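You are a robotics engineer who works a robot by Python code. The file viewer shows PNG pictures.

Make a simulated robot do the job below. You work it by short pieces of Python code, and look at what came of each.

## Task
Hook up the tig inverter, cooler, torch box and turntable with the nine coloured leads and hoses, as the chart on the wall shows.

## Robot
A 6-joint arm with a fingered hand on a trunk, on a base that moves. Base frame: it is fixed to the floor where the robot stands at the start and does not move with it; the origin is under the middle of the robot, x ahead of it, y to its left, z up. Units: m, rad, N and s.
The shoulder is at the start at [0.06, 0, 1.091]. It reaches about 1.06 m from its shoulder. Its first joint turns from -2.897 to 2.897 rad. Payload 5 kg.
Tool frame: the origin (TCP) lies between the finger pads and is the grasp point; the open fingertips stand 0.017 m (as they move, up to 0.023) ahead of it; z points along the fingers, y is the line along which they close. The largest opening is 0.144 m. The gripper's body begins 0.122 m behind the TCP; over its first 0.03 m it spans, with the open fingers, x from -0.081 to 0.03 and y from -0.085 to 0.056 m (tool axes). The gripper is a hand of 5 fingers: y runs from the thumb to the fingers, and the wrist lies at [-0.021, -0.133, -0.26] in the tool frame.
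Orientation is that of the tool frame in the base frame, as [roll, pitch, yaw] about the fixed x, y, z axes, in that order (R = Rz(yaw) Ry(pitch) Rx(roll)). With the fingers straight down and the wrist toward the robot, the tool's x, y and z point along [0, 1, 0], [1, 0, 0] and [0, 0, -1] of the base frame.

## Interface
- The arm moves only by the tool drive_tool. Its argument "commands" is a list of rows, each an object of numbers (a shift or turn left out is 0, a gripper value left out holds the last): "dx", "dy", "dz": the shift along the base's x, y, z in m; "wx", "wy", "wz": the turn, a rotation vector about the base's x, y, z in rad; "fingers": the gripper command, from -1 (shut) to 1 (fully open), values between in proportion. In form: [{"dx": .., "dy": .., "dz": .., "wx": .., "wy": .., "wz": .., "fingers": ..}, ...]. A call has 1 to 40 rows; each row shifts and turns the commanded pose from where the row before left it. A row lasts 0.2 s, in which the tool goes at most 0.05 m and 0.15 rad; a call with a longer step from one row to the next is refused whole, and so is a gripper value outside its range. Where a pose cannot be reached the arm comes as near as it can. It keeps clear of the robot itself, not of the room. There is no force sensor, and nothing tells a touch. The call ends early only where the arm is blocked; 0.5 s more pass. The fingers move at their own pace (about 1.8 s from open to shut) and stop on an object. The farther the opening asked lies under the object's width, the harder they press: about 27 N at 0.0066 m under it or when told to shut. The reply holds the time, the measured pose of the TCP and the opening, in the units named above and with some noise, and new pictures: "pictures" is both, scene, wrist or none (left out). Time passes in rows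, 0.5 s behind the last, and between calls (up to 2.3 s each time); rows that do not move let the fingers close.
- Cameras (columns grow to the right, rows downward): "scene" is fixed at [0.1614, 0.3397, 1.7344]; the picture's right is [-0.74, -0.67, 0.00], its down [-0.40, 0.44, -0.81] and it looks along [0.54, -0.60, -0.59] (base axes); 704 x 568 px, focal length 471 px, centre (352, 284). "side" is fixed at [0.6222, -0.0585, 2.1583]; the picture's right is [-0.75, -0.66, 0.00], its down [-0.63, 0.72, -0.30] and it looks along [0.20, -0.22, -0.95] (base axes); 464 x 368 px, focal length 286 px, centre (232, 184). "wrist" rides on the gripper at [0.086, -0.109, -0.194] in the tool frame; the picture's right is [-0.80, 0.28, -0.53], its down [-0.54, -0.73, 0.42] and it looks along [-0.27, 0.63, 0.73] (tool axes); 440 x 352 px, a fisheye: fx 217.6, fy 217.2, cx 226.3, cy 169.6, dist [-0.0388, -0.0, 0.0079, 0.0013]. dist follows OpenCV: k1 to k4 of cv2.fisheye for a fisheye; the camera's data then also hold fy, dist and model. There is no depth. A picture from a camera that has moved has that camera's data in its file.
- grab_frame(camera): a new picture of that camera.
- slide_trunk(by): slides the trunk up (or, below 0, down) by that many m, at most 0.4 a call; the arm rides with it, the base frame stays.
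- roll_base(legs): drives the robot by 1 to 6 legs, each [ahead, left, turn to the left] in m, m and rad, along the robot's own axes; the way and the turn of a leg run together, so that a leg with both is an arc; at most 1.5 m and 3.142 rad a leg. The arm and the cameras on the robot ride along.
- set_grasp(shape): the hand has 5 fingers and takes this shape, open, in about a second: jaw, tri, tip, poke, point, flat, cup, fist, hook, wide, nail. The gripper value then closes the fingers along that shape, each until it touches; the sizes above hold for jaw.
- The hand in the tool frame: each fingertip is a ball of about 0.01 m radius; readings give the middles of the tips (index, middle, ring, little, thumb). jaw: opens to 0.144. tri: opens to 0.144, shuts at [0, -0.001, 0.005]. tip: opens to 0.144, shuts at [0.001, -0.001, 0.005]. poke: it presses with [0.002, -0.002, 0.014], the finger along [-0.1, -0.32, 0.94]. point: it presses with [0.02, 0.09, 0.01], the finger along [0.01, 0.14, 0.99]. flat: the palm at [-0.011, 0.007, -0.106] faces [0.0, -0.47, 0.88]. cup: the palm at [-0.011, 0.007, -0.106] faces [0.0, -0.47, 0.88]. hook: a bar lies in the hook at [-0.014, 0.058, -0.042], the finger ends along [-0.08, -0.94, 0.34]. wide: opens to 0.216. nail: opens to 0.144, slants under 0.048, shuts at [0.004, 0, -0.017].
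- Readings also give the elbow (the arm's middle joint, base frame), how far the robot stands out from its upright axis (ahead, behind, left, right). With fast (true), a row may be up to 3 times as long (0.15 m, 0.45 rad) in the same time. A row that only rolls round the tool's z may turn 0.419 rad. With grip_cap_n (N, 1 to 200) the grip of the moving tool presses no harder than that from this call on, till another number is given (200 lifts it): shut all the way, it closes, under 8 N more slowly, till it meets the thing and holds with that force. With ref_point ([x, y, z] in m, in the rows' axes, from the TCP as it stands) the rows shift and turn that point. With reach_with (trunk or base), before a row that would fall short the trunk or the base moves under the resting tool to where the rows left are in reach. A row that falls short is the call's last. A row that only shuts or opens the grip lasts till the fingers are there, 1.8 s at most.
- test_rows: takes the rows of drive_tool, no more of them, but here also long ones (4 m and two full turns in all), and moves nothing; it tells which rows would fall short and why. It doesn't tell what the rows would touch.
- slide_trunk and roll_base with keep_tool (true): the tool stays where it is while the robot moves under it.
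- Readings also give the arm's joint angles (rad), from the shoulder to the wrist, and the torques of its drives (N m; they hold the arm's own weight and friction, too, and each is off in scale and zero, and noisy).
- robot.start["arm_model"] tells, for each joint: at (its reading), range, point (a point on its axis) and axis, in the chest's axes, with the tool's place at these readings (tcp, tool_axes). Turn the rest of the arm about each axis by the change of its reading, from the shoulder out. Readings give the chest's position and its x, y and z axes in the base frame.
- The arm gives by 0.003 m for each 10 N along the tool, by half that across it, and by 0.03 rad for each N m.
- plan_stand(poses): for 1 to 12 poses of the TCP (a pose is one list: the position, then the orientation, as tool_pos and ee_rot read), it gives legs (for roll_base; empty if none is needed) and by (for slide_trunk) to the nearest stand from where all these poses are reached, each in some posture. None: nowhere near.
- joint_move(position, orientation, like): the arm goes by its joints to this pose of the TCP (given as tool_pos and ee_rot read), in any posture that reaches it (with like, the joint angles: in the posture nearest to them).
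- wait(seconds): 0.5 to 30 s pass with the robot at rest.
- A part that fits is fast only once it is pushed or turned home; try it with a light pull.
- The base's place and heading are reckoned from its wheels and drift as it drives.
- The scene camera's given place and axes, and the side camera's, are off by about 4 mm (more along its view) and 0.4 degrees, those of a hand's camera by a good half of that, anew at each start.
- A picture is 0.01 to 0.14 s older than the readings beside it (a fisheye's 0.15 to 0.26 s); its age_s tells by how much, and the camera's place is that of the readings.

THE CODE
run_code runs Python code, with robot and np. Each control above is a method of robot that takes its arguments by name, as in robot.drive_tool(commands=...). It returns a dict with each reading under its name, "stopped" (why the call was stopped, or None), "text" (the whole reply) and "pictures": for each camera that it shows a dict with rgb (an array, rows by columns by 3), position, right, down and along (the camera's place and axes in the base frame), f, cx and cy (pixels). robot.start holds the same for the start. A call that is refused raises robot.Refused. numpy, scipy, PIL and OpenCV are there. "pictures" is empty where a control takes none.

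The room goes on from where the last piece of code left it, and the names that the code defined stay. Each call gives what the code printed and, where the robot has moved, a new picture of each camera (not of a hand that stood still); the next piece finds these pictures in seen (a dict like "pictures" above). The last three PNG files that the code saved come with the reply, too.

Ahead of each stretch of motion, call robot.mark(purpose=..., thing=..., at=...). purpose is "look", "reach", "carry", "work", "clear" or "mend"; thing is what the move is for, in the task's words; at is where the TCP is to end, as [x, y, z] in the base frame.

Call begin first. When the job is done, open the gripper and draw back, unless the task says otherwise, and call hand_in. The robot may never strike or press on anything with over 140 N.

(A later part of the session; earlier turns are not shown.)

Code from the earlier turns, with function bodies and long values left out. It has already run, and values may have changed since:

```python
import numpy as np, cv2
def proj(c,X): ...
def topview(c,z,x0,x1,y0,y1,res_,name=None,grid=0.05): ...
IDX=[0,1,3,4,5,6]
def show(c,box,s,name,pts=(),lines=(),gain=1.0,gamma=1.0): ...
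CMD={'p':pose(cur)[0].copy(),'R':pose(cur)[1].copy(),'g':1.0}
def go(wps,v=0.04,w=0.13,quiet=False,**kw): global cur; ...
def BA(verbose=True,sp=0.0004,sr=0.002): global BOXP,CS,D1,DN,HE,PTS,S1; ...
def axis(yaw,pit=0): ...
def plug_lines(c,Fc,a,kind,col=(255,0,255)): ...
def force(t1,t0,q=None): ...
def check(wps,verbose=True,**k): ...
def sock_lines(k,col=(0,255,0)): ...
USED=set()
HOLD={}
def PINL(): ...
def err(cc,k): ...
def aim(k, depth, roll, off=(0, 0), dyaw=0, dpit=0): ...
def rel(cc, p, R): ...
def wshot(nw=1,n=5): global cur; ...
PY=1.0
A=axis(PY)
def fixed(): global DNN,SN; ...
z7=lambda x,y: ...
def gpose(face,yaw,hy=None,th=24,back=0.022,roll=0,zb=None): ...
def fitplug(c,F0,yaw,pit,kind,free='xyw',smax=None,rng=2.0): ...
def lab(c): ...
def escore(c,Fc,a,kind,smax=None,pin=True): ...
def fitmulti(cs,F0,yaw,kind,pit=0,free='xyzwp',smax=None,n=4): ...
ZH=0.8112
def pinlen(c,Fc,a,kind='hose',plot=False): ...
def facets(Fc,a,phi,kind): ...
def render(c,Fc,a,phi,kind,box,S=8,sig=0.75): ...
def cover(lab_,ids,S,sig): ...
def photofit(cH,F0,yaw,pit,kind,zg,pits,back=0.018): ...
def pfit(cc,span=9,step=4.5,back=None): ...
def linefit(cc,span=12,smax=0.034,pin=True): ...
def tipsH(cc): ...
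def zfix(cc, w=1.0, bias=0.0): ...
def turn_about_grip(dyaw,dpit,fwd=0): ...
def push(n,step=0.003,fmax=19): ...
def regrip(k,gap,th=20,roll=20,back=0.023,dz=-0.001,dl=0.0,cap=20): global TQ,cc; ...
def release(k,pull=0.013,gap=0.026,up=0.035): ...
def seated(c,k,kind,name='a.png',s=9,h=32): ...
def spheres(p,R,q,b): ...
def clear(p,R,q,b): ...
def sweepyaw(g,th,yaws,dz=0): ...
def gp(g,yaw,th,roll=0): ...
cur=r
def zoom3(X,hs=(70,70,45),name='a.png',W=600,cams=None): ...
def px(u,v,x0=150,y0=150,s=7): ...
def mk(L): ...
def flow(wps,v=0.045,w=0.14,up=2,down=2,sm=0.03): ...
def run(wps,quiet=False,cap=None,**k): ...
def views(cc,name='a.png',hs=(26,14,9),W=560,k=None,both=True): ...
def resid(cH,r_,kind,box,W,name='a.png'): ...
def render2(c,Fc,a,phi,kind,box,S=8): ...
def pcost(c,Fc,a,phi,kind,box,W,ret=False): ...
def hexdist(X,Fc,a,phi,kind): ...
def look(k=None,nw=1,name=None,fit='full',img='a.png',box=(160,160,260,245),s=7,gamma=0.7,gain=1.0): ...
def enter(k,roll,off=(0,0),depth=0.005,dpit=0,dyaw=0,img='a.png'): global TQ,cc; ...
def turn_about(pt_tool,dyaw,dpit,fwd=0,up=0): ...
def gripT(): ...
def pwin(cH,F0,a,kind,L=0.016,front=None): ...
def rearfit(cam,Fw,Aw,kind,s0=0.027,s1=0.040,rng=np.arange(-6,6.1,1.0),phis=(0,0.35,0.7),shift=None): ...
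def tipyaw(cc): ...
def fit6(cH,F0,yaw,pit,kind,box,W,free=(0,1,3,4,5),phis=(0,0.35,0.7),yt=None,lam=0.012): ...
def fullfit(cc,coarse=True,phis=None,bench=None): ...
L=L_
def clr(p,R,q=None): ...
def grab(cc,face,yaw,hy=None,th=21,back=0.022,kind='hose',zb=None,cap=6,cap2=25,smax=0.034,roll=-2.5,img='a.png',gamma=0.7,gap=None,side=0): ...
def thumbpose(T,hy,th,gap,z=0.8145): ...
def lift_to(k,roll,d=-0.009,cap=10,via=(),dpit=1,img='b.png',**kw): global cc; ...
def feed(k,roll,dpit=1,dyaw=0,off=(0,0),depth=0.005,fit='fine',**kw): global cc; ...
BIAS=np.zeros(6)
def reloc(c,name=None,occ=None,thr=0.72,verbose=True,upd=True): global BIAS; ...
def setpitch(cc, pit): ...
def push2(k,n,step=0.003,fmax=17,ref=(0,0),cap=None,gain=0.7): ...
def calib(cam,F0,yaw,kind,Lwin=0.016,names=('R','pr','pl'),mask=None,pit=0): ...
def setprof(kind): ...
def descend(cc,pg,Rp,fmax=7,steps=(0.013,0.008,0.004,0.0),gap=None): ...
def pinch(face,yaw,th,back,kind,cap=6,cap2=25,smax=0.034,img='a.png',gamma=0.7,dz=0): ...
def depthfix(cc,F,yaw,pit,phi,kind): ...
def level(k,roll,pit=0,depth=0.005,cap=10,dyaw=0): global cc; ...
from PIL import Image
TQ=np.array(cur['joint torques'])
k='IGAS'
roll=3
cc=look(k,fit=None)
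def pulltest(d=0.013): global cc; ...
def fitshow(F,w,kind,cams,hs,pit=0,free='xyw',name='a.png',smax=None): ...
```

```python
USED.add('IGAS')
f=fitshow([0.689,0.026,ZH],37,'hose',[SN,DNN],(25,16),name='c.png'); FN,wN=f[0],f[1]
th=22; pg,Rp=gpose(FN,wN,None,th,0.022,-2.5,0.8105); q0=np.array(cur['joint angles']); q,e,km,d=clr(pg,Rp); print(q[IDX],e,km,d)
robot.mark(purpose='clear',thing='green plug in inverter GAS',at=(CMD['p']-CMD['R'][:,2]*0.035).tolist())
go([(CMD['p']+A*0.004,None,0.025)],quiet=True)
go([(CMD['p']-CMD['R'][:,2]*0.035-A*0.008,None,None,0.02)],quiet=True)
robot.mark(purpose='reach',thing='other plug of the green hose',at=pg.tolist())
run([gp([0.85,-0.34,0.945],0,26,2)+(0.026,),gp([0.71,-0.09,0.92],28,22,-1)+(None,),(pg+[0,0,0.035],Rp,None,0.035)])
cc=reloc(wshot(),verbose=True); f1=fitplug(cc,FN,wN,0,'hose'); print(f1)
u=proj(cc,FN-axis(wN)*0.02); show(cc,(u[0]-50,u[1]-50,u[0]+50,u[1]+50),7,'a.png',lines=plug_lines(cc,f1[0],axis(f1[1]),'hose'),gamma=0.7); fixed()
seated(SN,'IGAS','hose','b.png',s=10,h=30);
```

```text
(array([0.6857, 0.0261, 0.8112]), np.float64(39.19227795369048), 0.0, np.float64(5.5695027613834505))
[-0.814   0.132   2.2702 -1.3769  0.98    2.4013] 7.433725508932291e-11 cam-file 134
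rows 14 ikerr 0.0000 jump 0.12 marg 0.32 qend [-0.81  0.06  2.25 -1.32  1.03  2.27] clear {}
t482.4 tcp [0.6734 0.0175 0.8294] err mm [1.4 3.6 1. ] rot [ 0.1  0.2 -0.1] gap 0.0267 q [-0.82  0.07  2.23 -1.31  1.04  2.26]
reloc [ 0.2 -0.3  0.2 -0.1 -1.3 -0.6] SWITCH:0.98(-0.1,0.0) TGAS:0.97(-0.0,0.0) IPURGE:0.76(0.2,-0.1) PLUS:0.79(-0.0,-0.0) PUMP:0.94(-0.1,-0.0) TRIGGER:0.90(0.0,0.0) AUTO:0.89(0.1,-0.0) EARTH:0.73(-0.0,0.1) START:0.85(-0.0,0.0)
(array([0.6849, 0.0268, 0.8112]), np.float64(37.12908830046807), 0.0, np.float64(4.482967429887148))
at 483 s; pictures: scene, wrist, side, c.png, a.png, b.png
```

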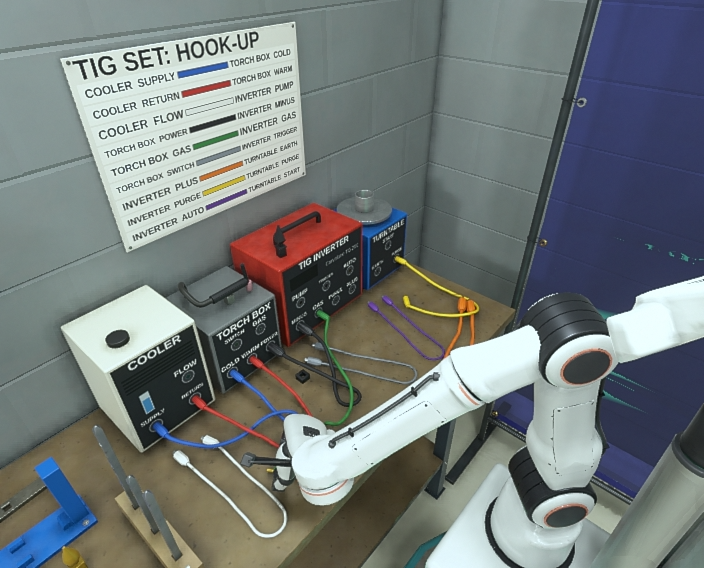

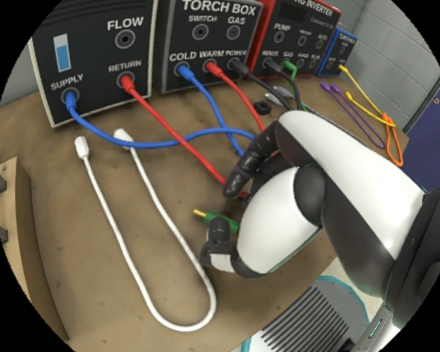

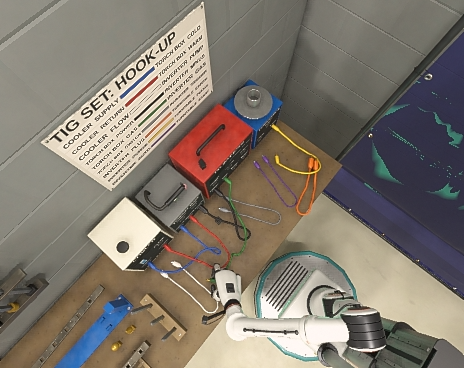

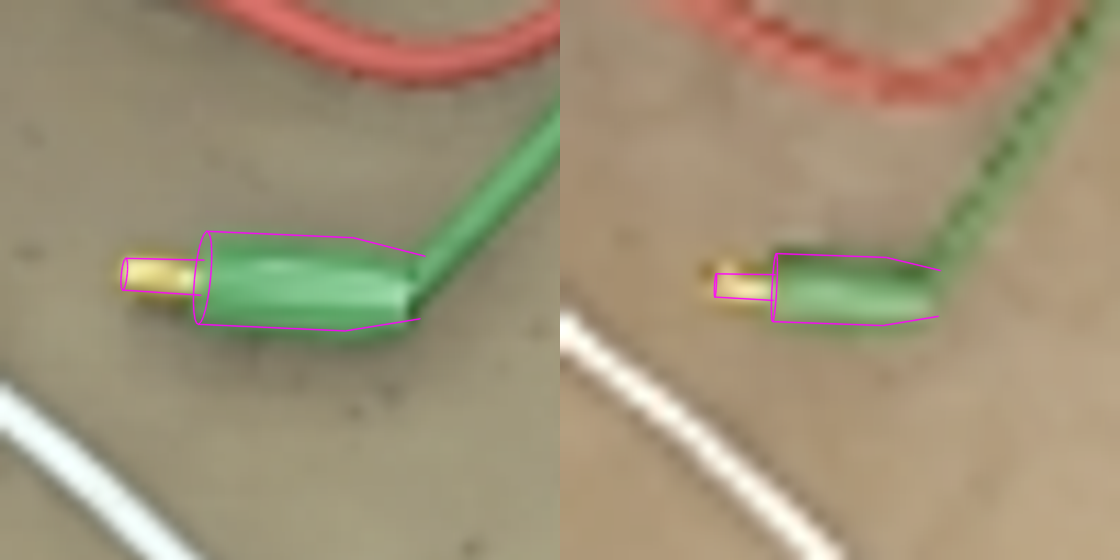

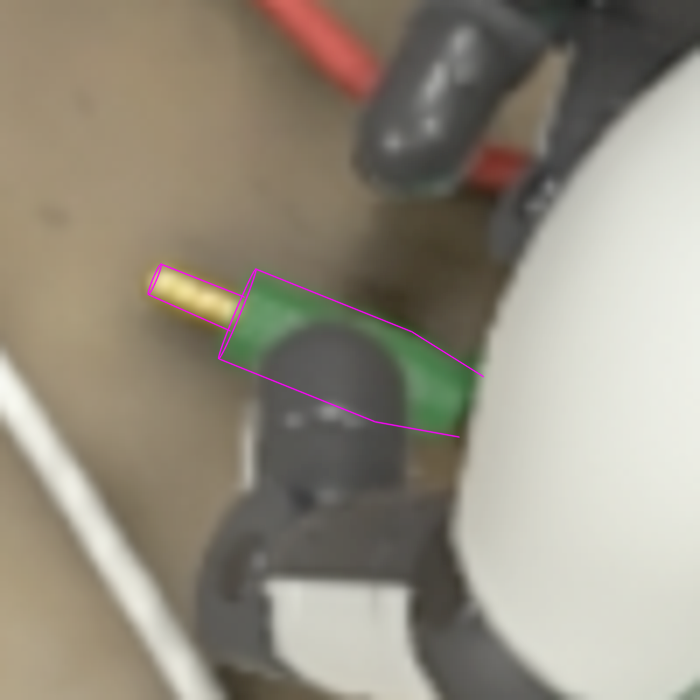

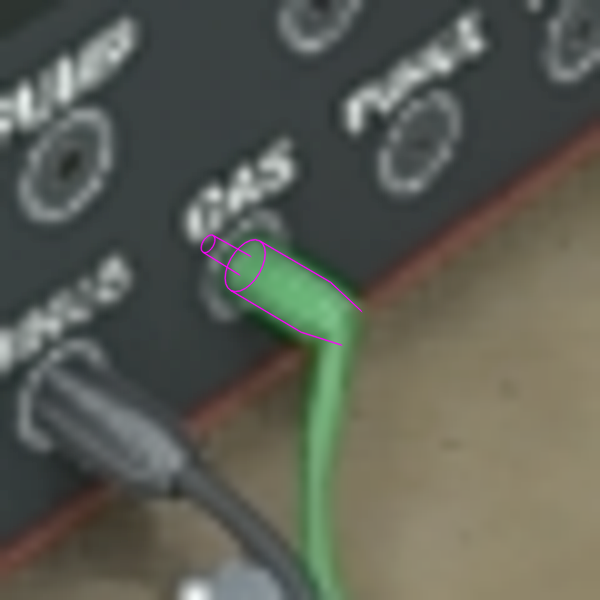

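```python
FN,wN=f1[0],37.5
pg,Rp=gpose(FN,wN,None,21,0.021,-2.5,0.8105); pg=pg-0.002*axis(wN+90); th=21
descend(cc,pg,Rp,steps=(0.012,0.004,0.0),gap=0.025)
cc=pinch(FN,wN,th,0.021,'hose',cap2=22)
```

```text
[ 2.6 -0.1 -1.2] [0.8208 0.821 ]
[ 5.2  1.4 -4.3] [0.8147 0.8147]
[4.1 1.  0.4] [0.811  0.8118]
gap 0.0113 0.0089 tips z [0.8121 0.8125]
bench: dz bias 2.0 dyaw -0.3
bench: dz bias 2.0 dyaw -0.3
fit 2.83 F [17.8  2.7 17.1] yaw 4.7 (tips 5.0) pit 0.1 phi 42 contact [7.4 7.3] back 19.8 sink 1.1
at 488 s; pictures: scene, wrist, side, a.png
```

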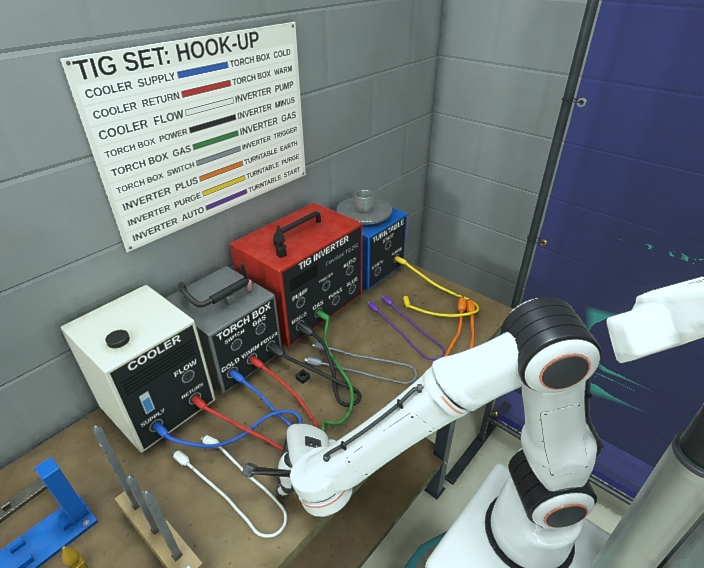

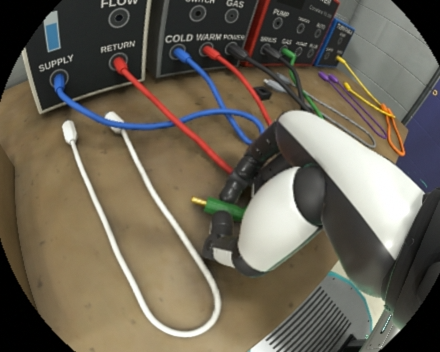

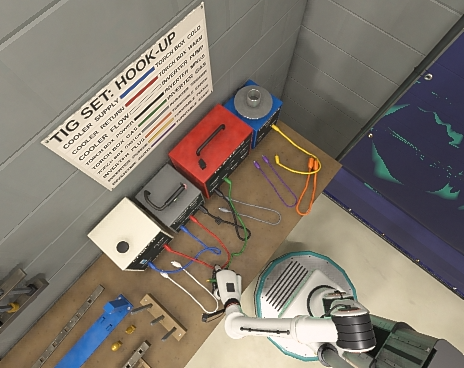

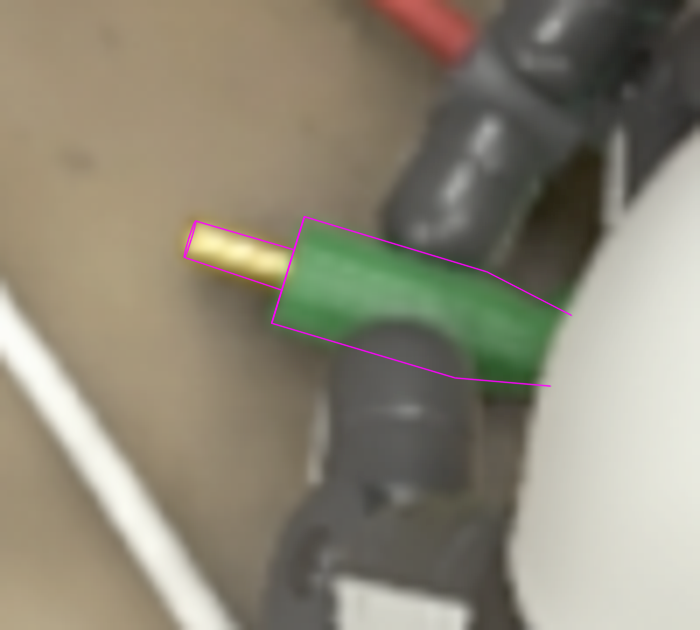

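```python
k='TGAS'; roll=0
q0=np.array(cur['joint angles']); print([ (r_,)+clr(*aim(k,PINL()+0.005,r_))[2:] for r_ in (0,10,20)])
lift_to(k,roll,d=-0.014,cap=11,via=[gp([0.675,0.0,0.86],35,21,-2)+(None,0.02),gp([0.72,-0.06,0.915],28,21,-1)+(None,0.035),gp([0.82,-0.14,0.935],10,21,0)+(None,0.035)],dpit=0,zo=0.0,thing='other plug of the green hose',fit='full')
```

```text
[(0, 'thumb-torch', 16), (10, 'thumb-torch', 16), (20, 'thumb-torch', 17)]
rings 1 corr [ 0.1 -0.5  0.2] gap 0.0086 fit 3.73 F [18.6  3.1 15.6] yaw 4.3 (tips 4.5) pit 4.8 phi 39 contact [8.7 8.7] back 20.0 sink 3.3
TGAS tip depth -11.8 left 0.6 up -2.1 mm | yaw -0.3 pit 4.5 | face gap 26.8
at 491 s; pictures: scene, wrist, side, b.png
```

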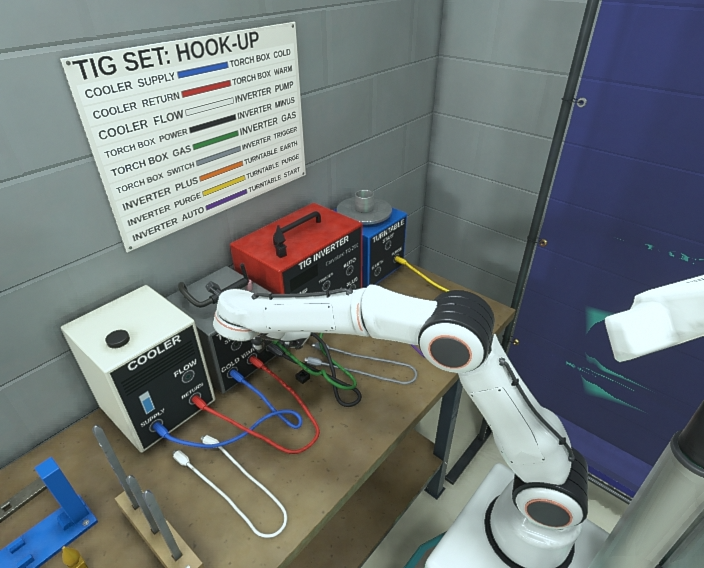

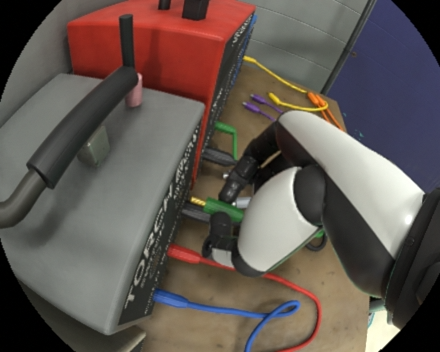

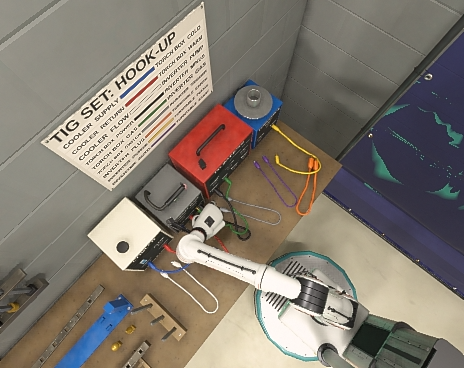

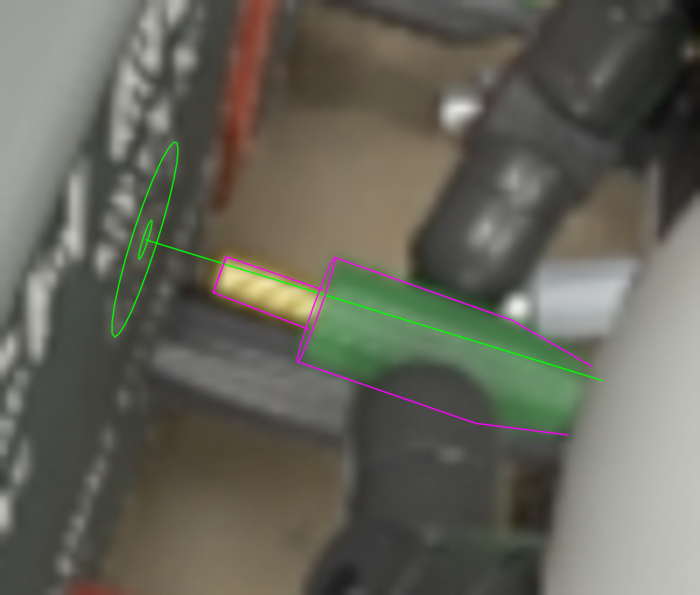

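```python
go([rel(cc,*aim(k,-0.005,roll,dpit=4))+(None,0.008)],quiet=True)
cc=look(k,fit='full',img='b.png'); fixed(); views(cc,k=k)
```

```text
rings 0 corr [ 0.2 -0.2  0.2] gap 0.0086 fit 4.16 F [18.4  3.  16.1] yaw 4.2 (tips 4.5) pit 5.5 phi 39 contact [8.7 8.7] back 19.9 sink 3.0
TGAS tip depth -6.5 left 0.1 up 1.8 mm | yaw -0.4 pit 4.9 | face gap 21.5
at 492 s; pictures: scene, wrist, side, b.png, a.png
```

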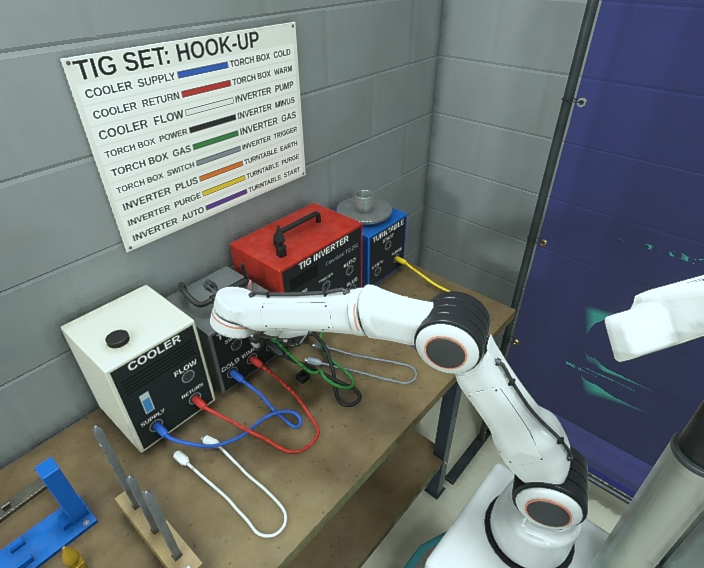

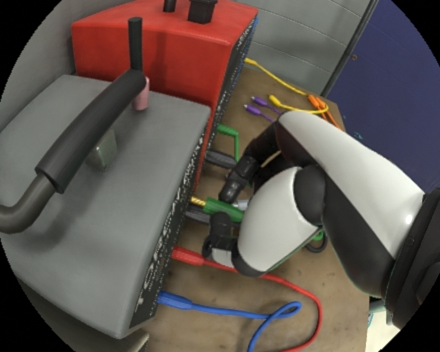

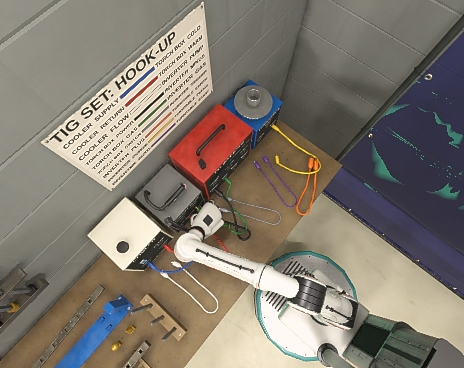

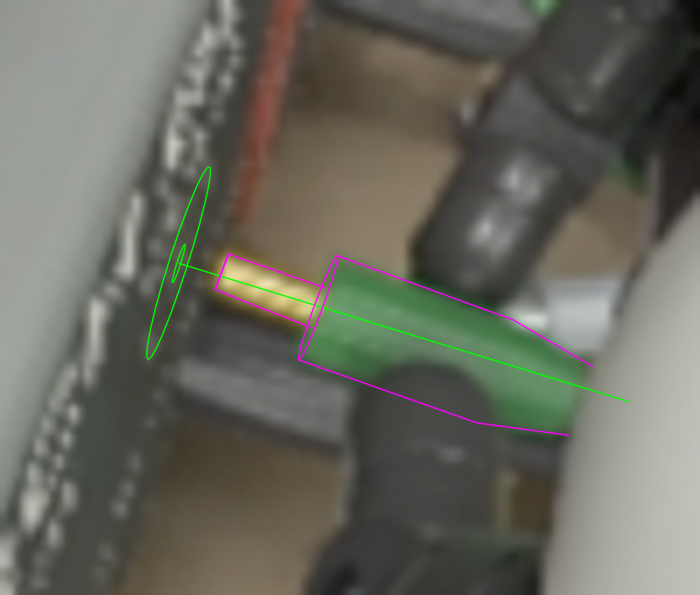

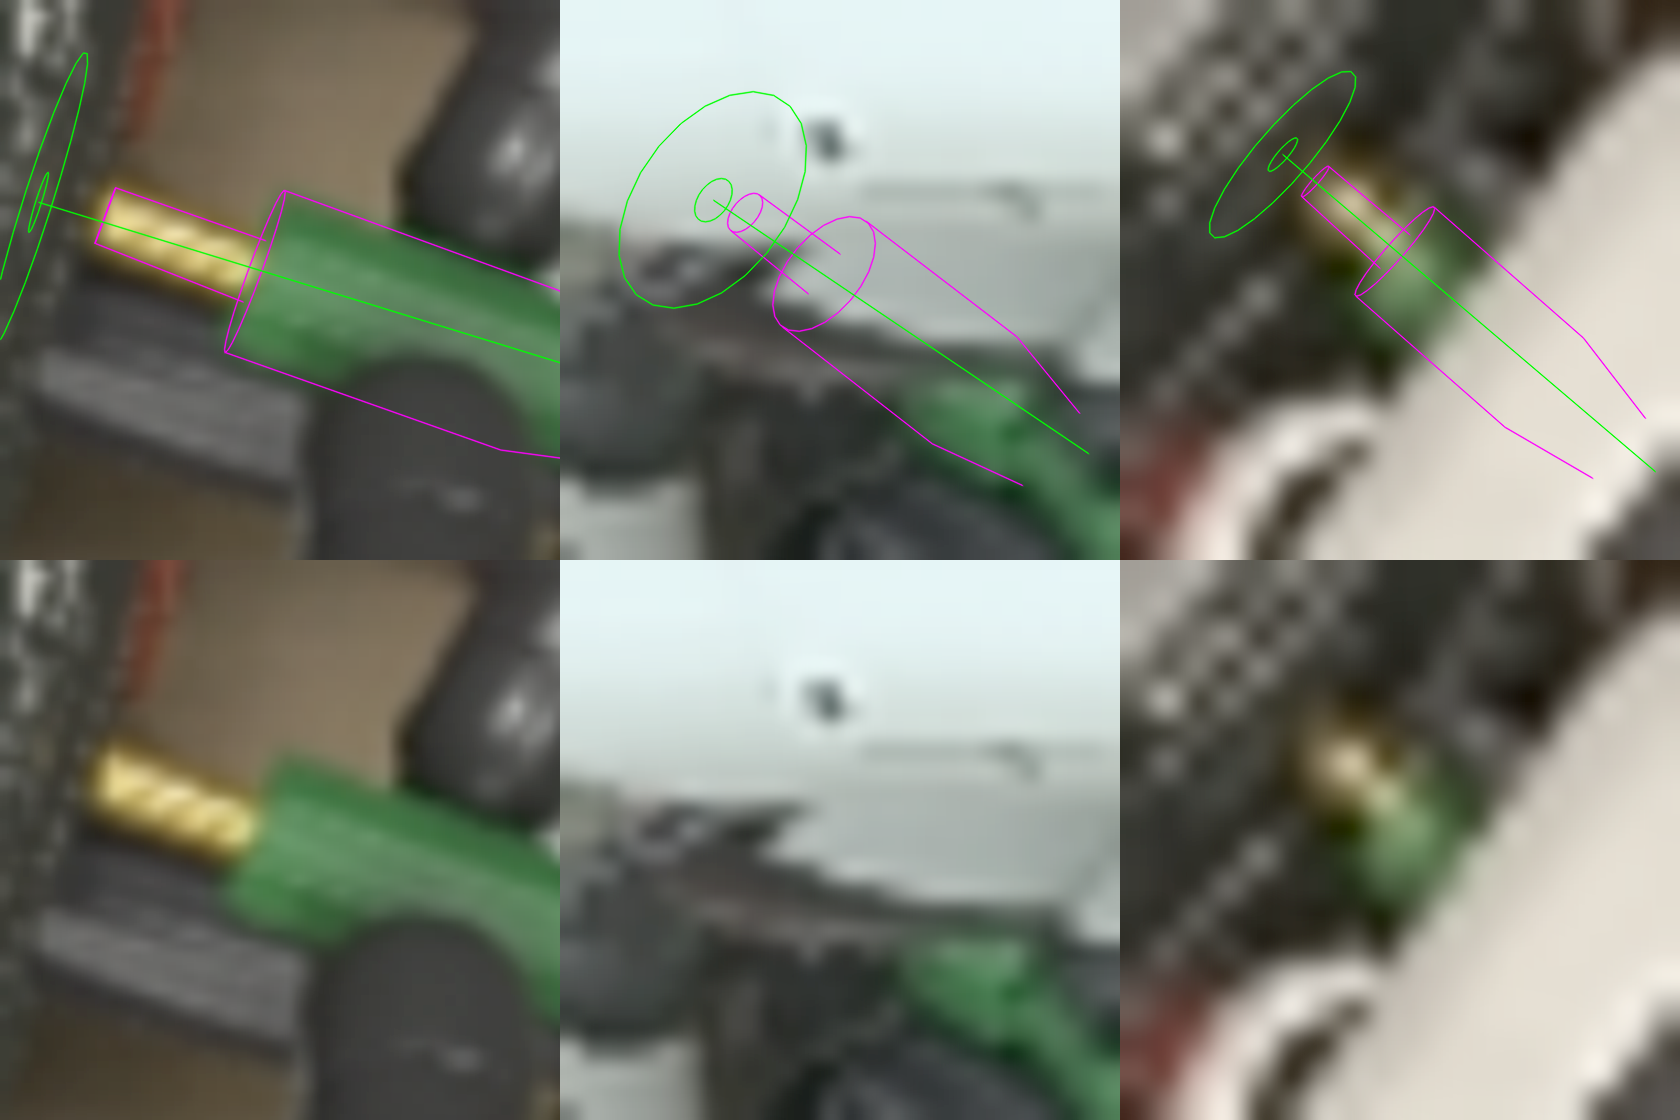

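```python
enter(k,roll,off=(-0.0004,-0.0008),depth=0.005,dpit=3)
```

```text
force [ 1.4  0.7 -2.5]
rings 0 corr [ 0.2 -0.2  0.2] gap 0.0081 TGAS tip depth 5.4 left 0.0 up -1.3 mm | yaw 0.1 pit 3.0 | face gap 9.5
force [ 1.2  0.9 -1.9]
at 495 s; pictures: scene, wrist, side, a.png
```

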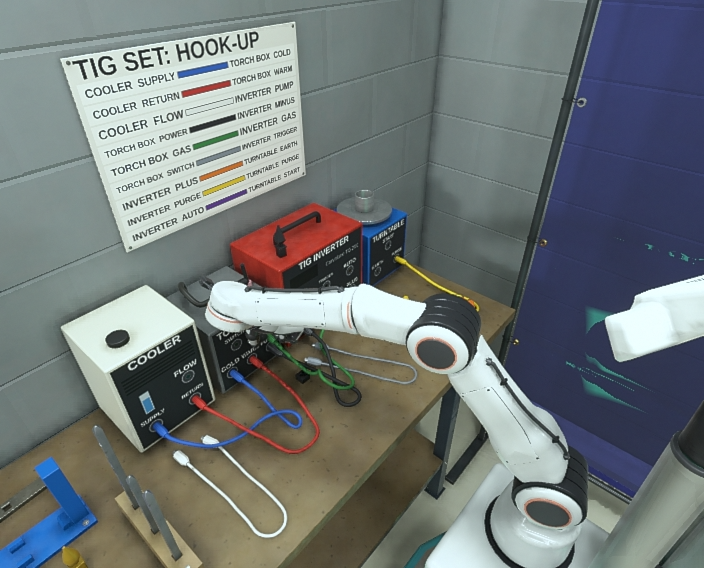

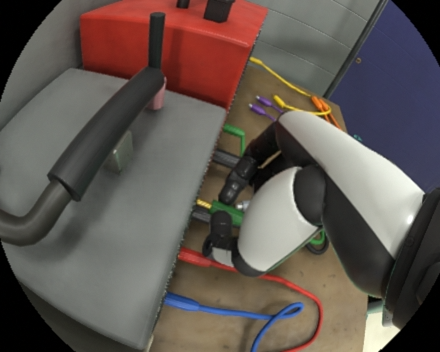

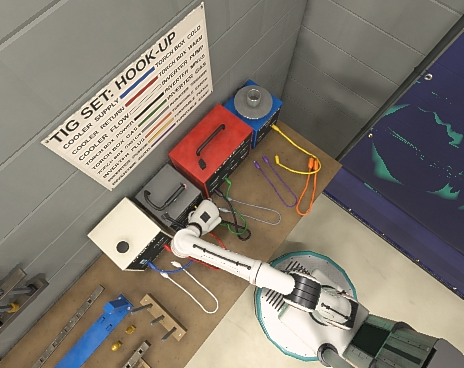

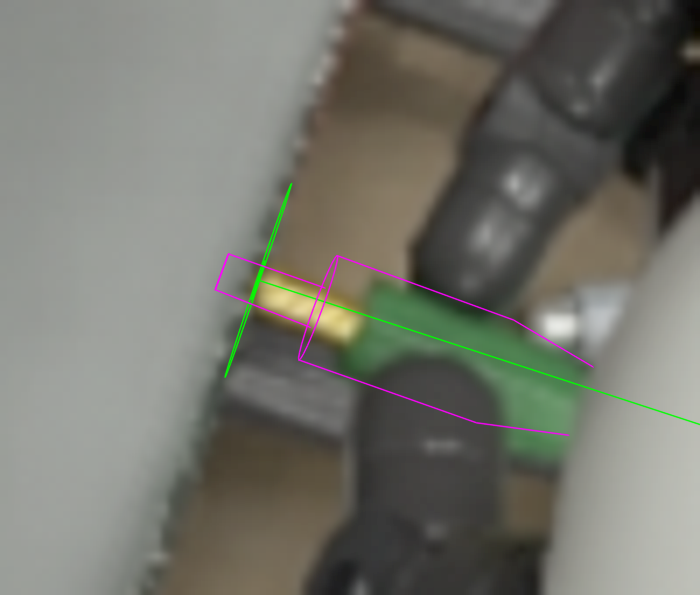

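```python
H0=dict(HOLD); a_=axis(HOLD['yaw'],HOLD['pit']); HOLD.update(F=HOLD['F']-a_*0.006,back=HOLD['back']-0.006)
cc=look(k,nw=0,fit='full',img='b.png'); fixed(); views(cc,k=k); print(cur['fingertips'])
```

```text
rings 0 corr [ 0.2 -0.2  0.2] gap 0.0081 fit 4.46 F [12.3  2.4 15.5] yaw 1.9 (tips 2.4) pit 6.3 phi 39 contact [7.4 7.4] back 14.3 sink 2.6
TGAS tip depth -0.7 left -0.7 up -1.5 mm | yaw -2.1 pit 3.8 | face gap 15.6
[[0.004, 0.0129, -0.0148], [-0.0128, -0.0031, -0.0826], [-0.036, -0.0061, -0.0914], [-0.0517, -0.0084, -0.0983], [0.0037, -0.0174, -0.0176]]
at 495 s; pictures: b.png, a.png
```

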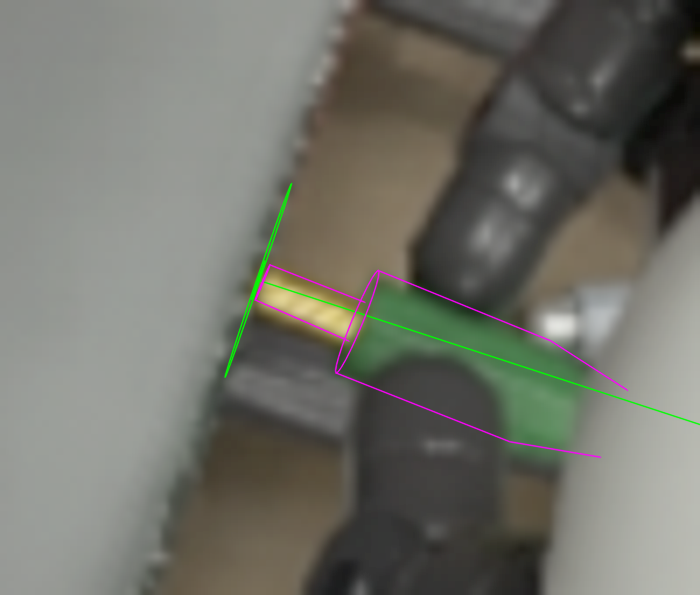

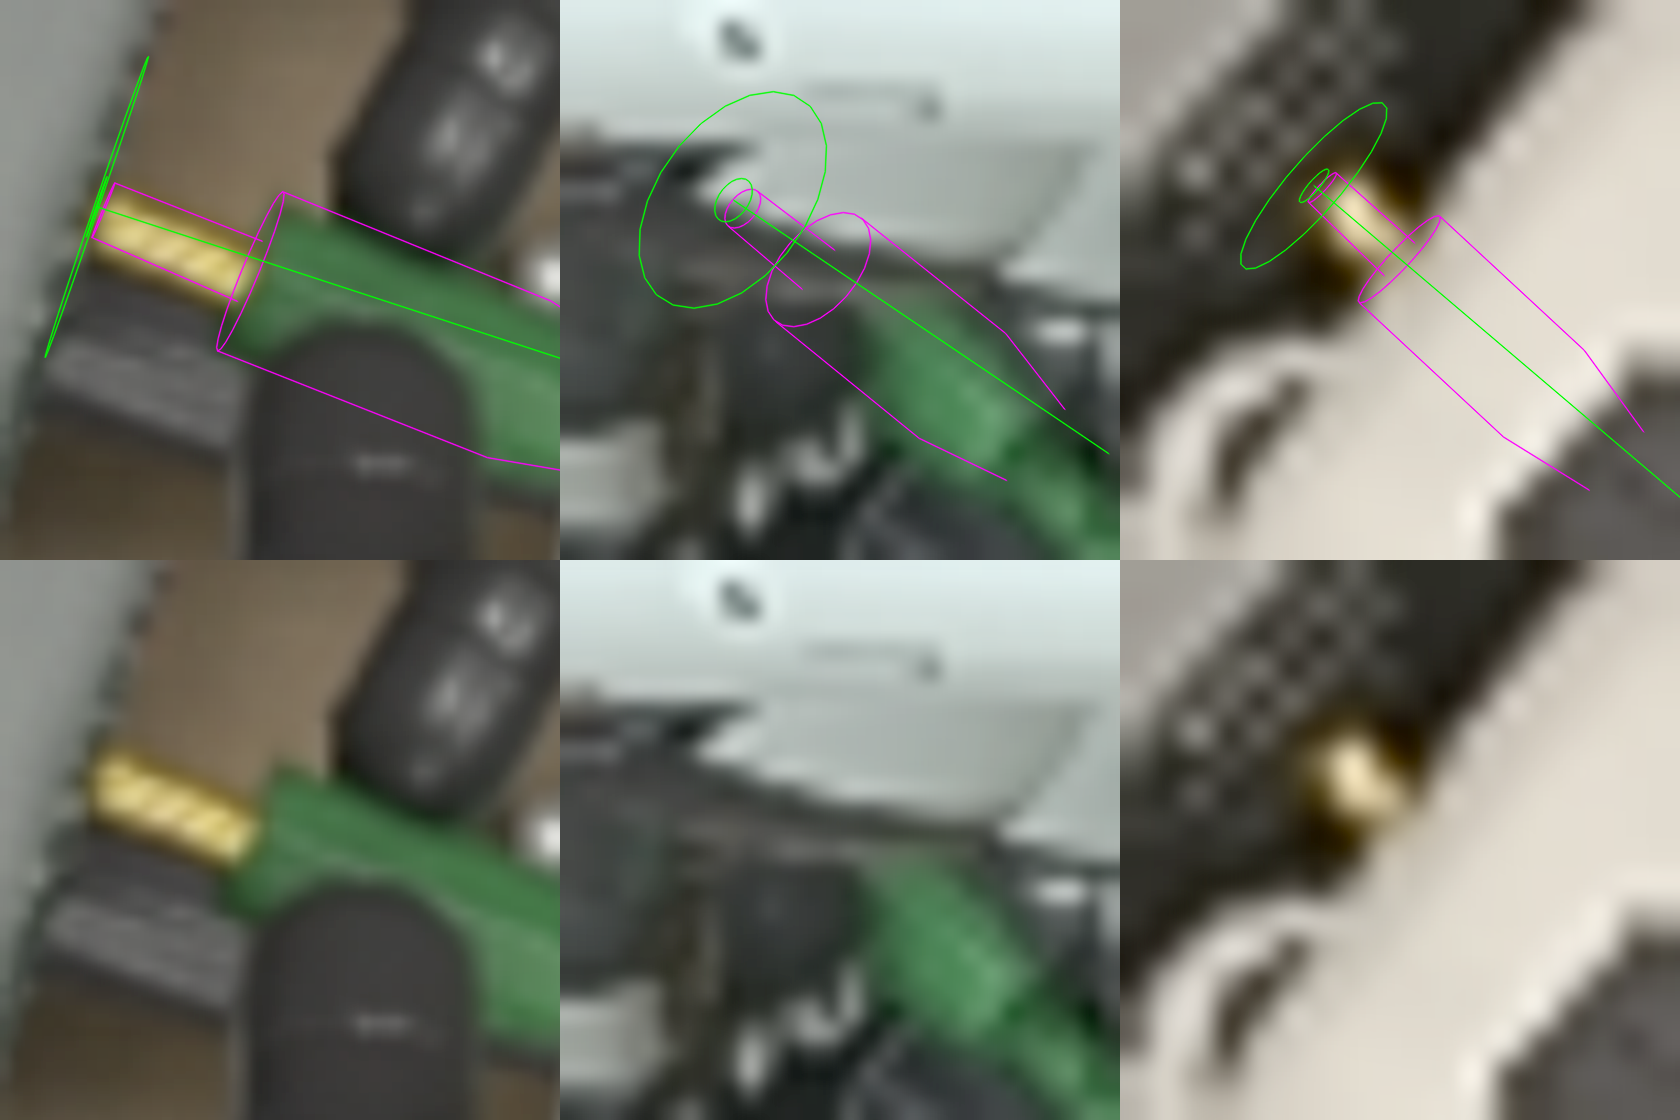

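```python
ln=[]
for kk,kind in (('WARM','hose'),('COLD','hose'),('POWER','power'),('MINUS','power'),('IGAS','hose')):
    ln+=plug_lines(cc,PTS[kk],A,kind)
    f=fitmulti([cc],PTS[kk],PY,kind,free='y',n=2); print(kk,np.round((f[0]-PTS[kk])*1e3,2),round(f[3],2))
show(cc,(150,110,290,320),5,'a.png',lines=ln+sock_lines(k),gamma=0.7)
print(BIAS, PTS['TGAS'],PTS['SWITCH'])
for kk in ('TGAS',):
    u=proj(DNN,PTS[kk]); print(u)
```

```text
WARM [0.   0.09 0.  ] 3.87
COLD [ 0.  -0.6  0. ] 4.34
POWER [ 0.   -0.23  0.  ] 3.06
MINUS [ 0.   -0.89  0.  ] 3.12
IGAS [ 0.   -0.53  0.  ] 3.58
[ 0.0002 -0.0002  0.0002  0.      0.      0.    ] [ 0.9413 -0.1638  0.9366] [ 0.94   -0.0889  0.9365]
[194.2183 205.9539]
at 495 s; pictures: a.png
```

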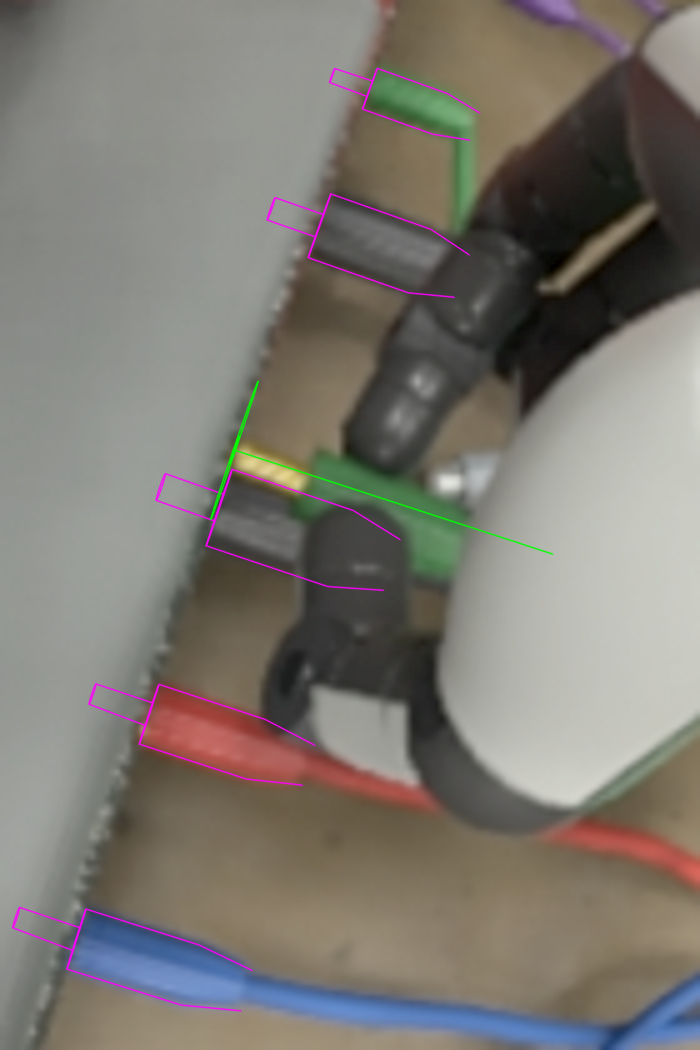

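```python
robot.mark(purpose='mend',thing='green plug into torch box GAS',at=(CMD['p']+A*0.005).tolist())
go([(CMD['p']-A*0.0015+L*0.0006+[0,0,0.0018],None,None,0.003)],quiet=True)
cc=look(k,fit='fine',img='b.png'); fixed(); views(cc,k=k,hs=(20,14,7))
```

```text
rings 0 corr [ 0.2 -0.2  0.2] gap 0.0068 fit 4.68 F [12.6  2.8 14.1] yaw 3.5 (tips 4.2) pit 8.9 phi 36 contact [7.8 7.8] back 13.7 sink 5.1
TGAS tip depth -0.8 left 1.0 up -1.7 mm | yaw -0.6 pit 6.3 | face gap 15.7
at 496 s; pictures: scene, wrist, side, b.png, a.png
```

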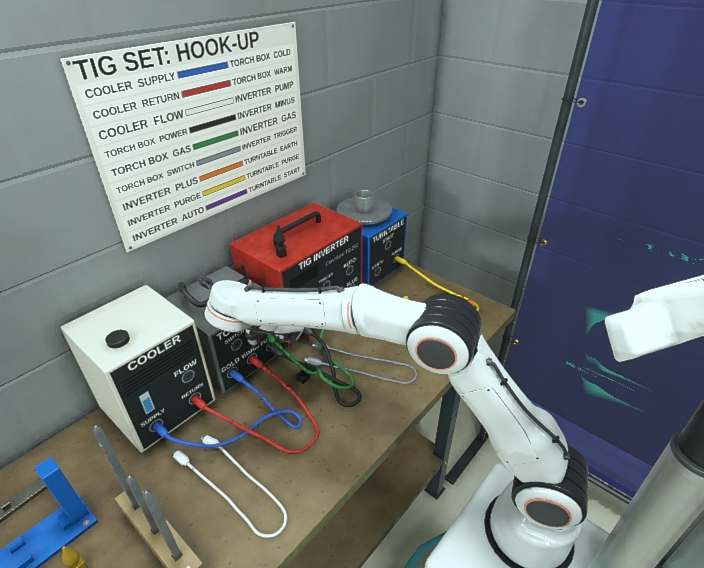

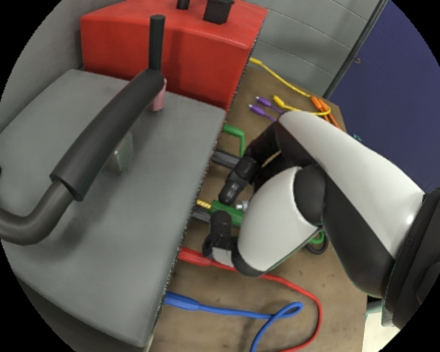

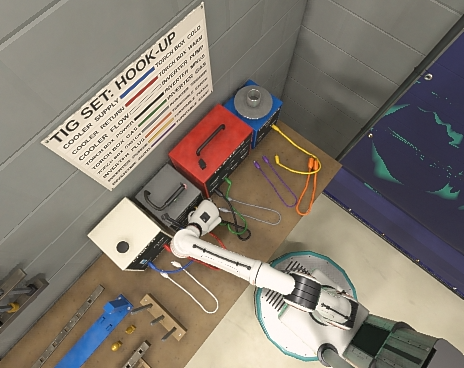

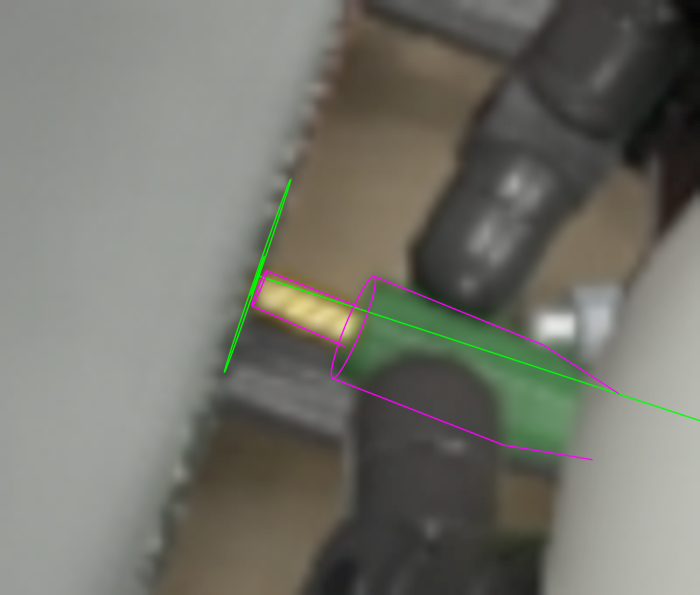

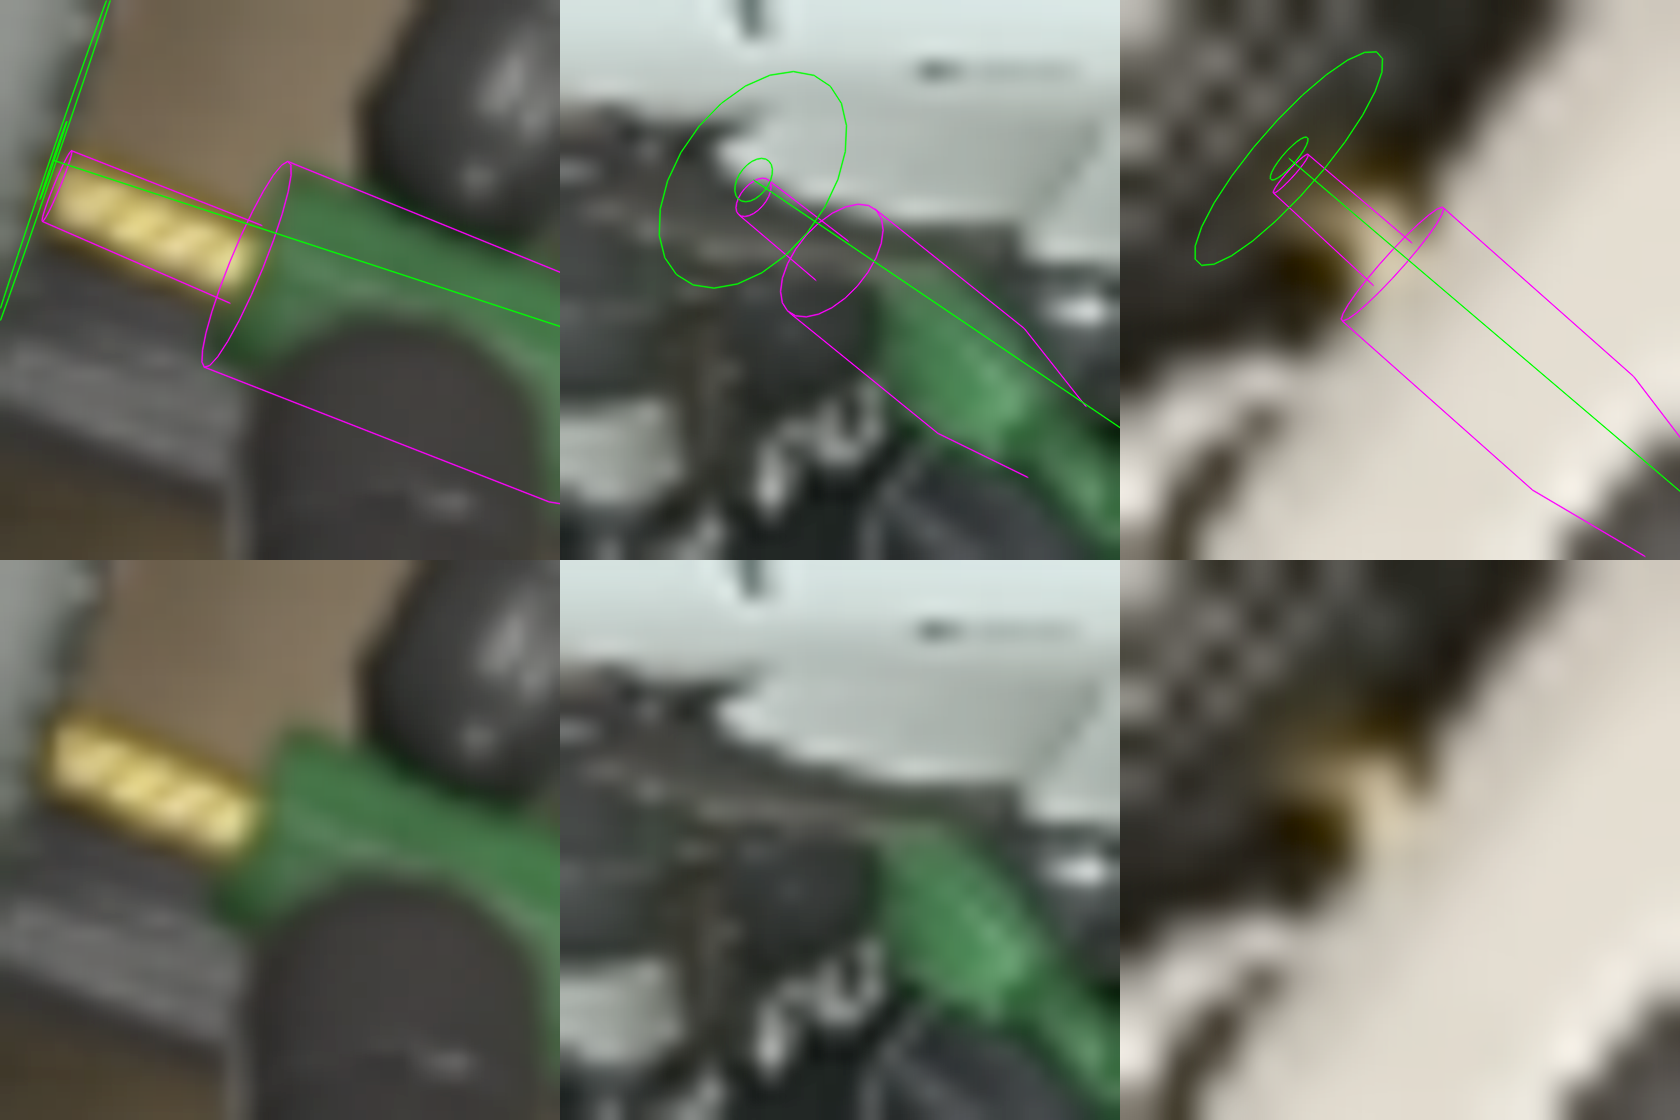

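```python
go([(CMD['p']-L*0.0012+[0,0,0.0021],None,None,0.003)],quiet=True)
cc=look(k,fit='fine',img='b.png'); e=err(cc,k)
if abs(e[1])<0.9 and abs(e[2])<1.0:
    go([(CMD['p']+A*(0.003-e[0]*1e-3),None,None,0.003)],quiet=True)
    cc=look(k,fit=None,img='a.png'); print(force(cc['tq'],TQ))
```

```text
rings 0 corr [ 0.2 -0.2  0.2] gap 0.0068 fit 4.48 F [12.6  2.8 14.1] yaw 3.5 (tips 4.2) pit 8.8 phi 36 contact [7.8 7.8] back 13.7 sink 5.1
TGAS tip depth -1.1 left -0.9 up 2.2 mm | yaw -0.7 pit 6.2 | face gap 16.0
TGAS tip depth -1.1 left -0.9 up 2.2 mm | yaw -0.7 pit 6.2 | face gap 16.0
at 497 s; pictures: scene, wrist, side, b.png
```

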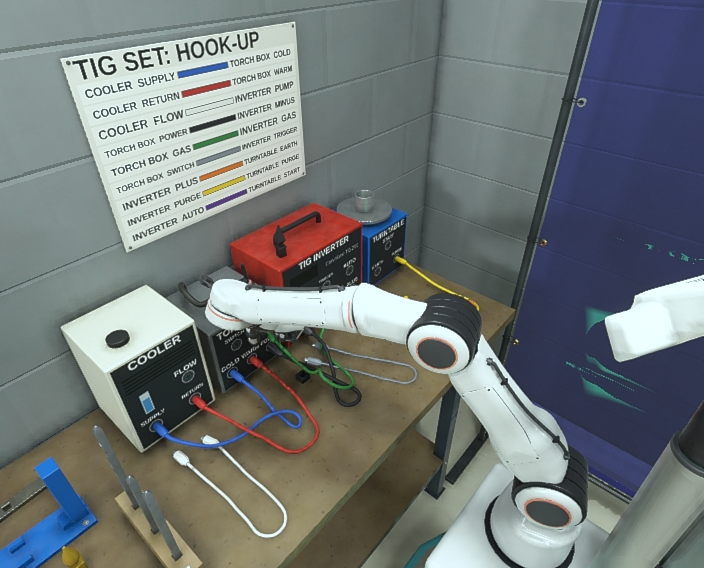

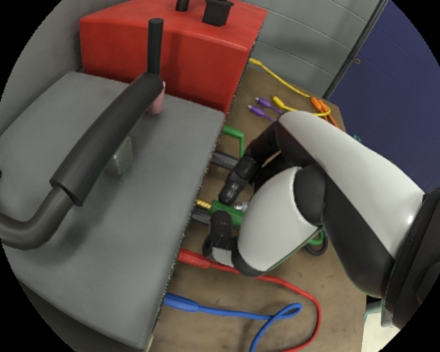

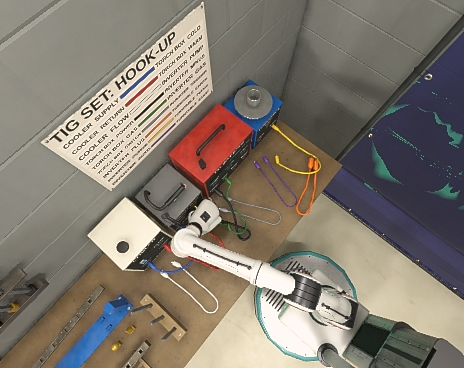

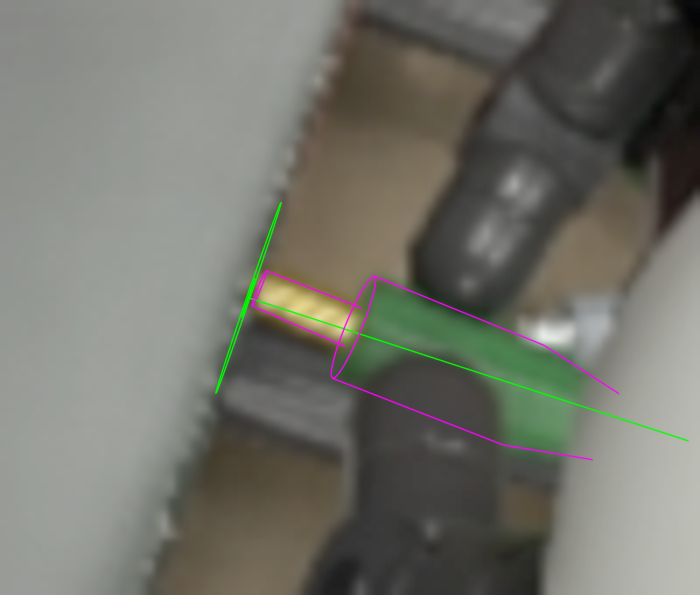

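```python
def center(k,tol=0.7,n=3,off=(0,0)):
    global cc
    for i in range(n):
        e=err(cc,k)[1:]-np.array(off)
        if np.abs(e).max()<tol: return True
        go([(CMD['p']-0.85e-3*(L*e[0]+[0,0,e[1]]),None,None,0.003)],quiet=True)
        cc=reloc(wshot(),verbose=False)
    return np.abs(err(cc,k)[1:]-np.array(off)).max()<tol
if center(k,off=(0,0.2)):
    e=err(cc,k); TQ=np.array(cur['joint torques'])
    go([(CMD['p']+A*(0.003-e[0]*1e-3),None,None,0.002)],quiet=True)
cc=look(k,fit=None,img='a.png'); print(force(cc['tq'],TQ))
```

```text
TGAS tip depth -1.1 left -0.9 up 2.2 mm | yaw -0.7 pit 6.2 | face gap 16.0
TGAS tip depth 0.2 left 0.2 up -0.6 mm | yaw -0.7 pit 6.2 | face gap 14.7
TGAS tip depth -0.1 left -0.4 up -1.0 mm | yaw -0.7 pit 6.2 | face gap 15.0
TGAS tip depth -1.5 left -0.7 up 2.4 mm | yaw -0.7 pit 6.3 | face gap 16.4
rings 0 corr [ 0.2 -0.2  0.2] gap 0.0071 TGAS tip depth -1.5 left -0.7 up 2.4 mm | yaw -0.7 pit 6.3 | face gap 16.4
[ 2.1  0.6 -1.6]
at 501 s; pictures: scene, wrist, side, a.png
```

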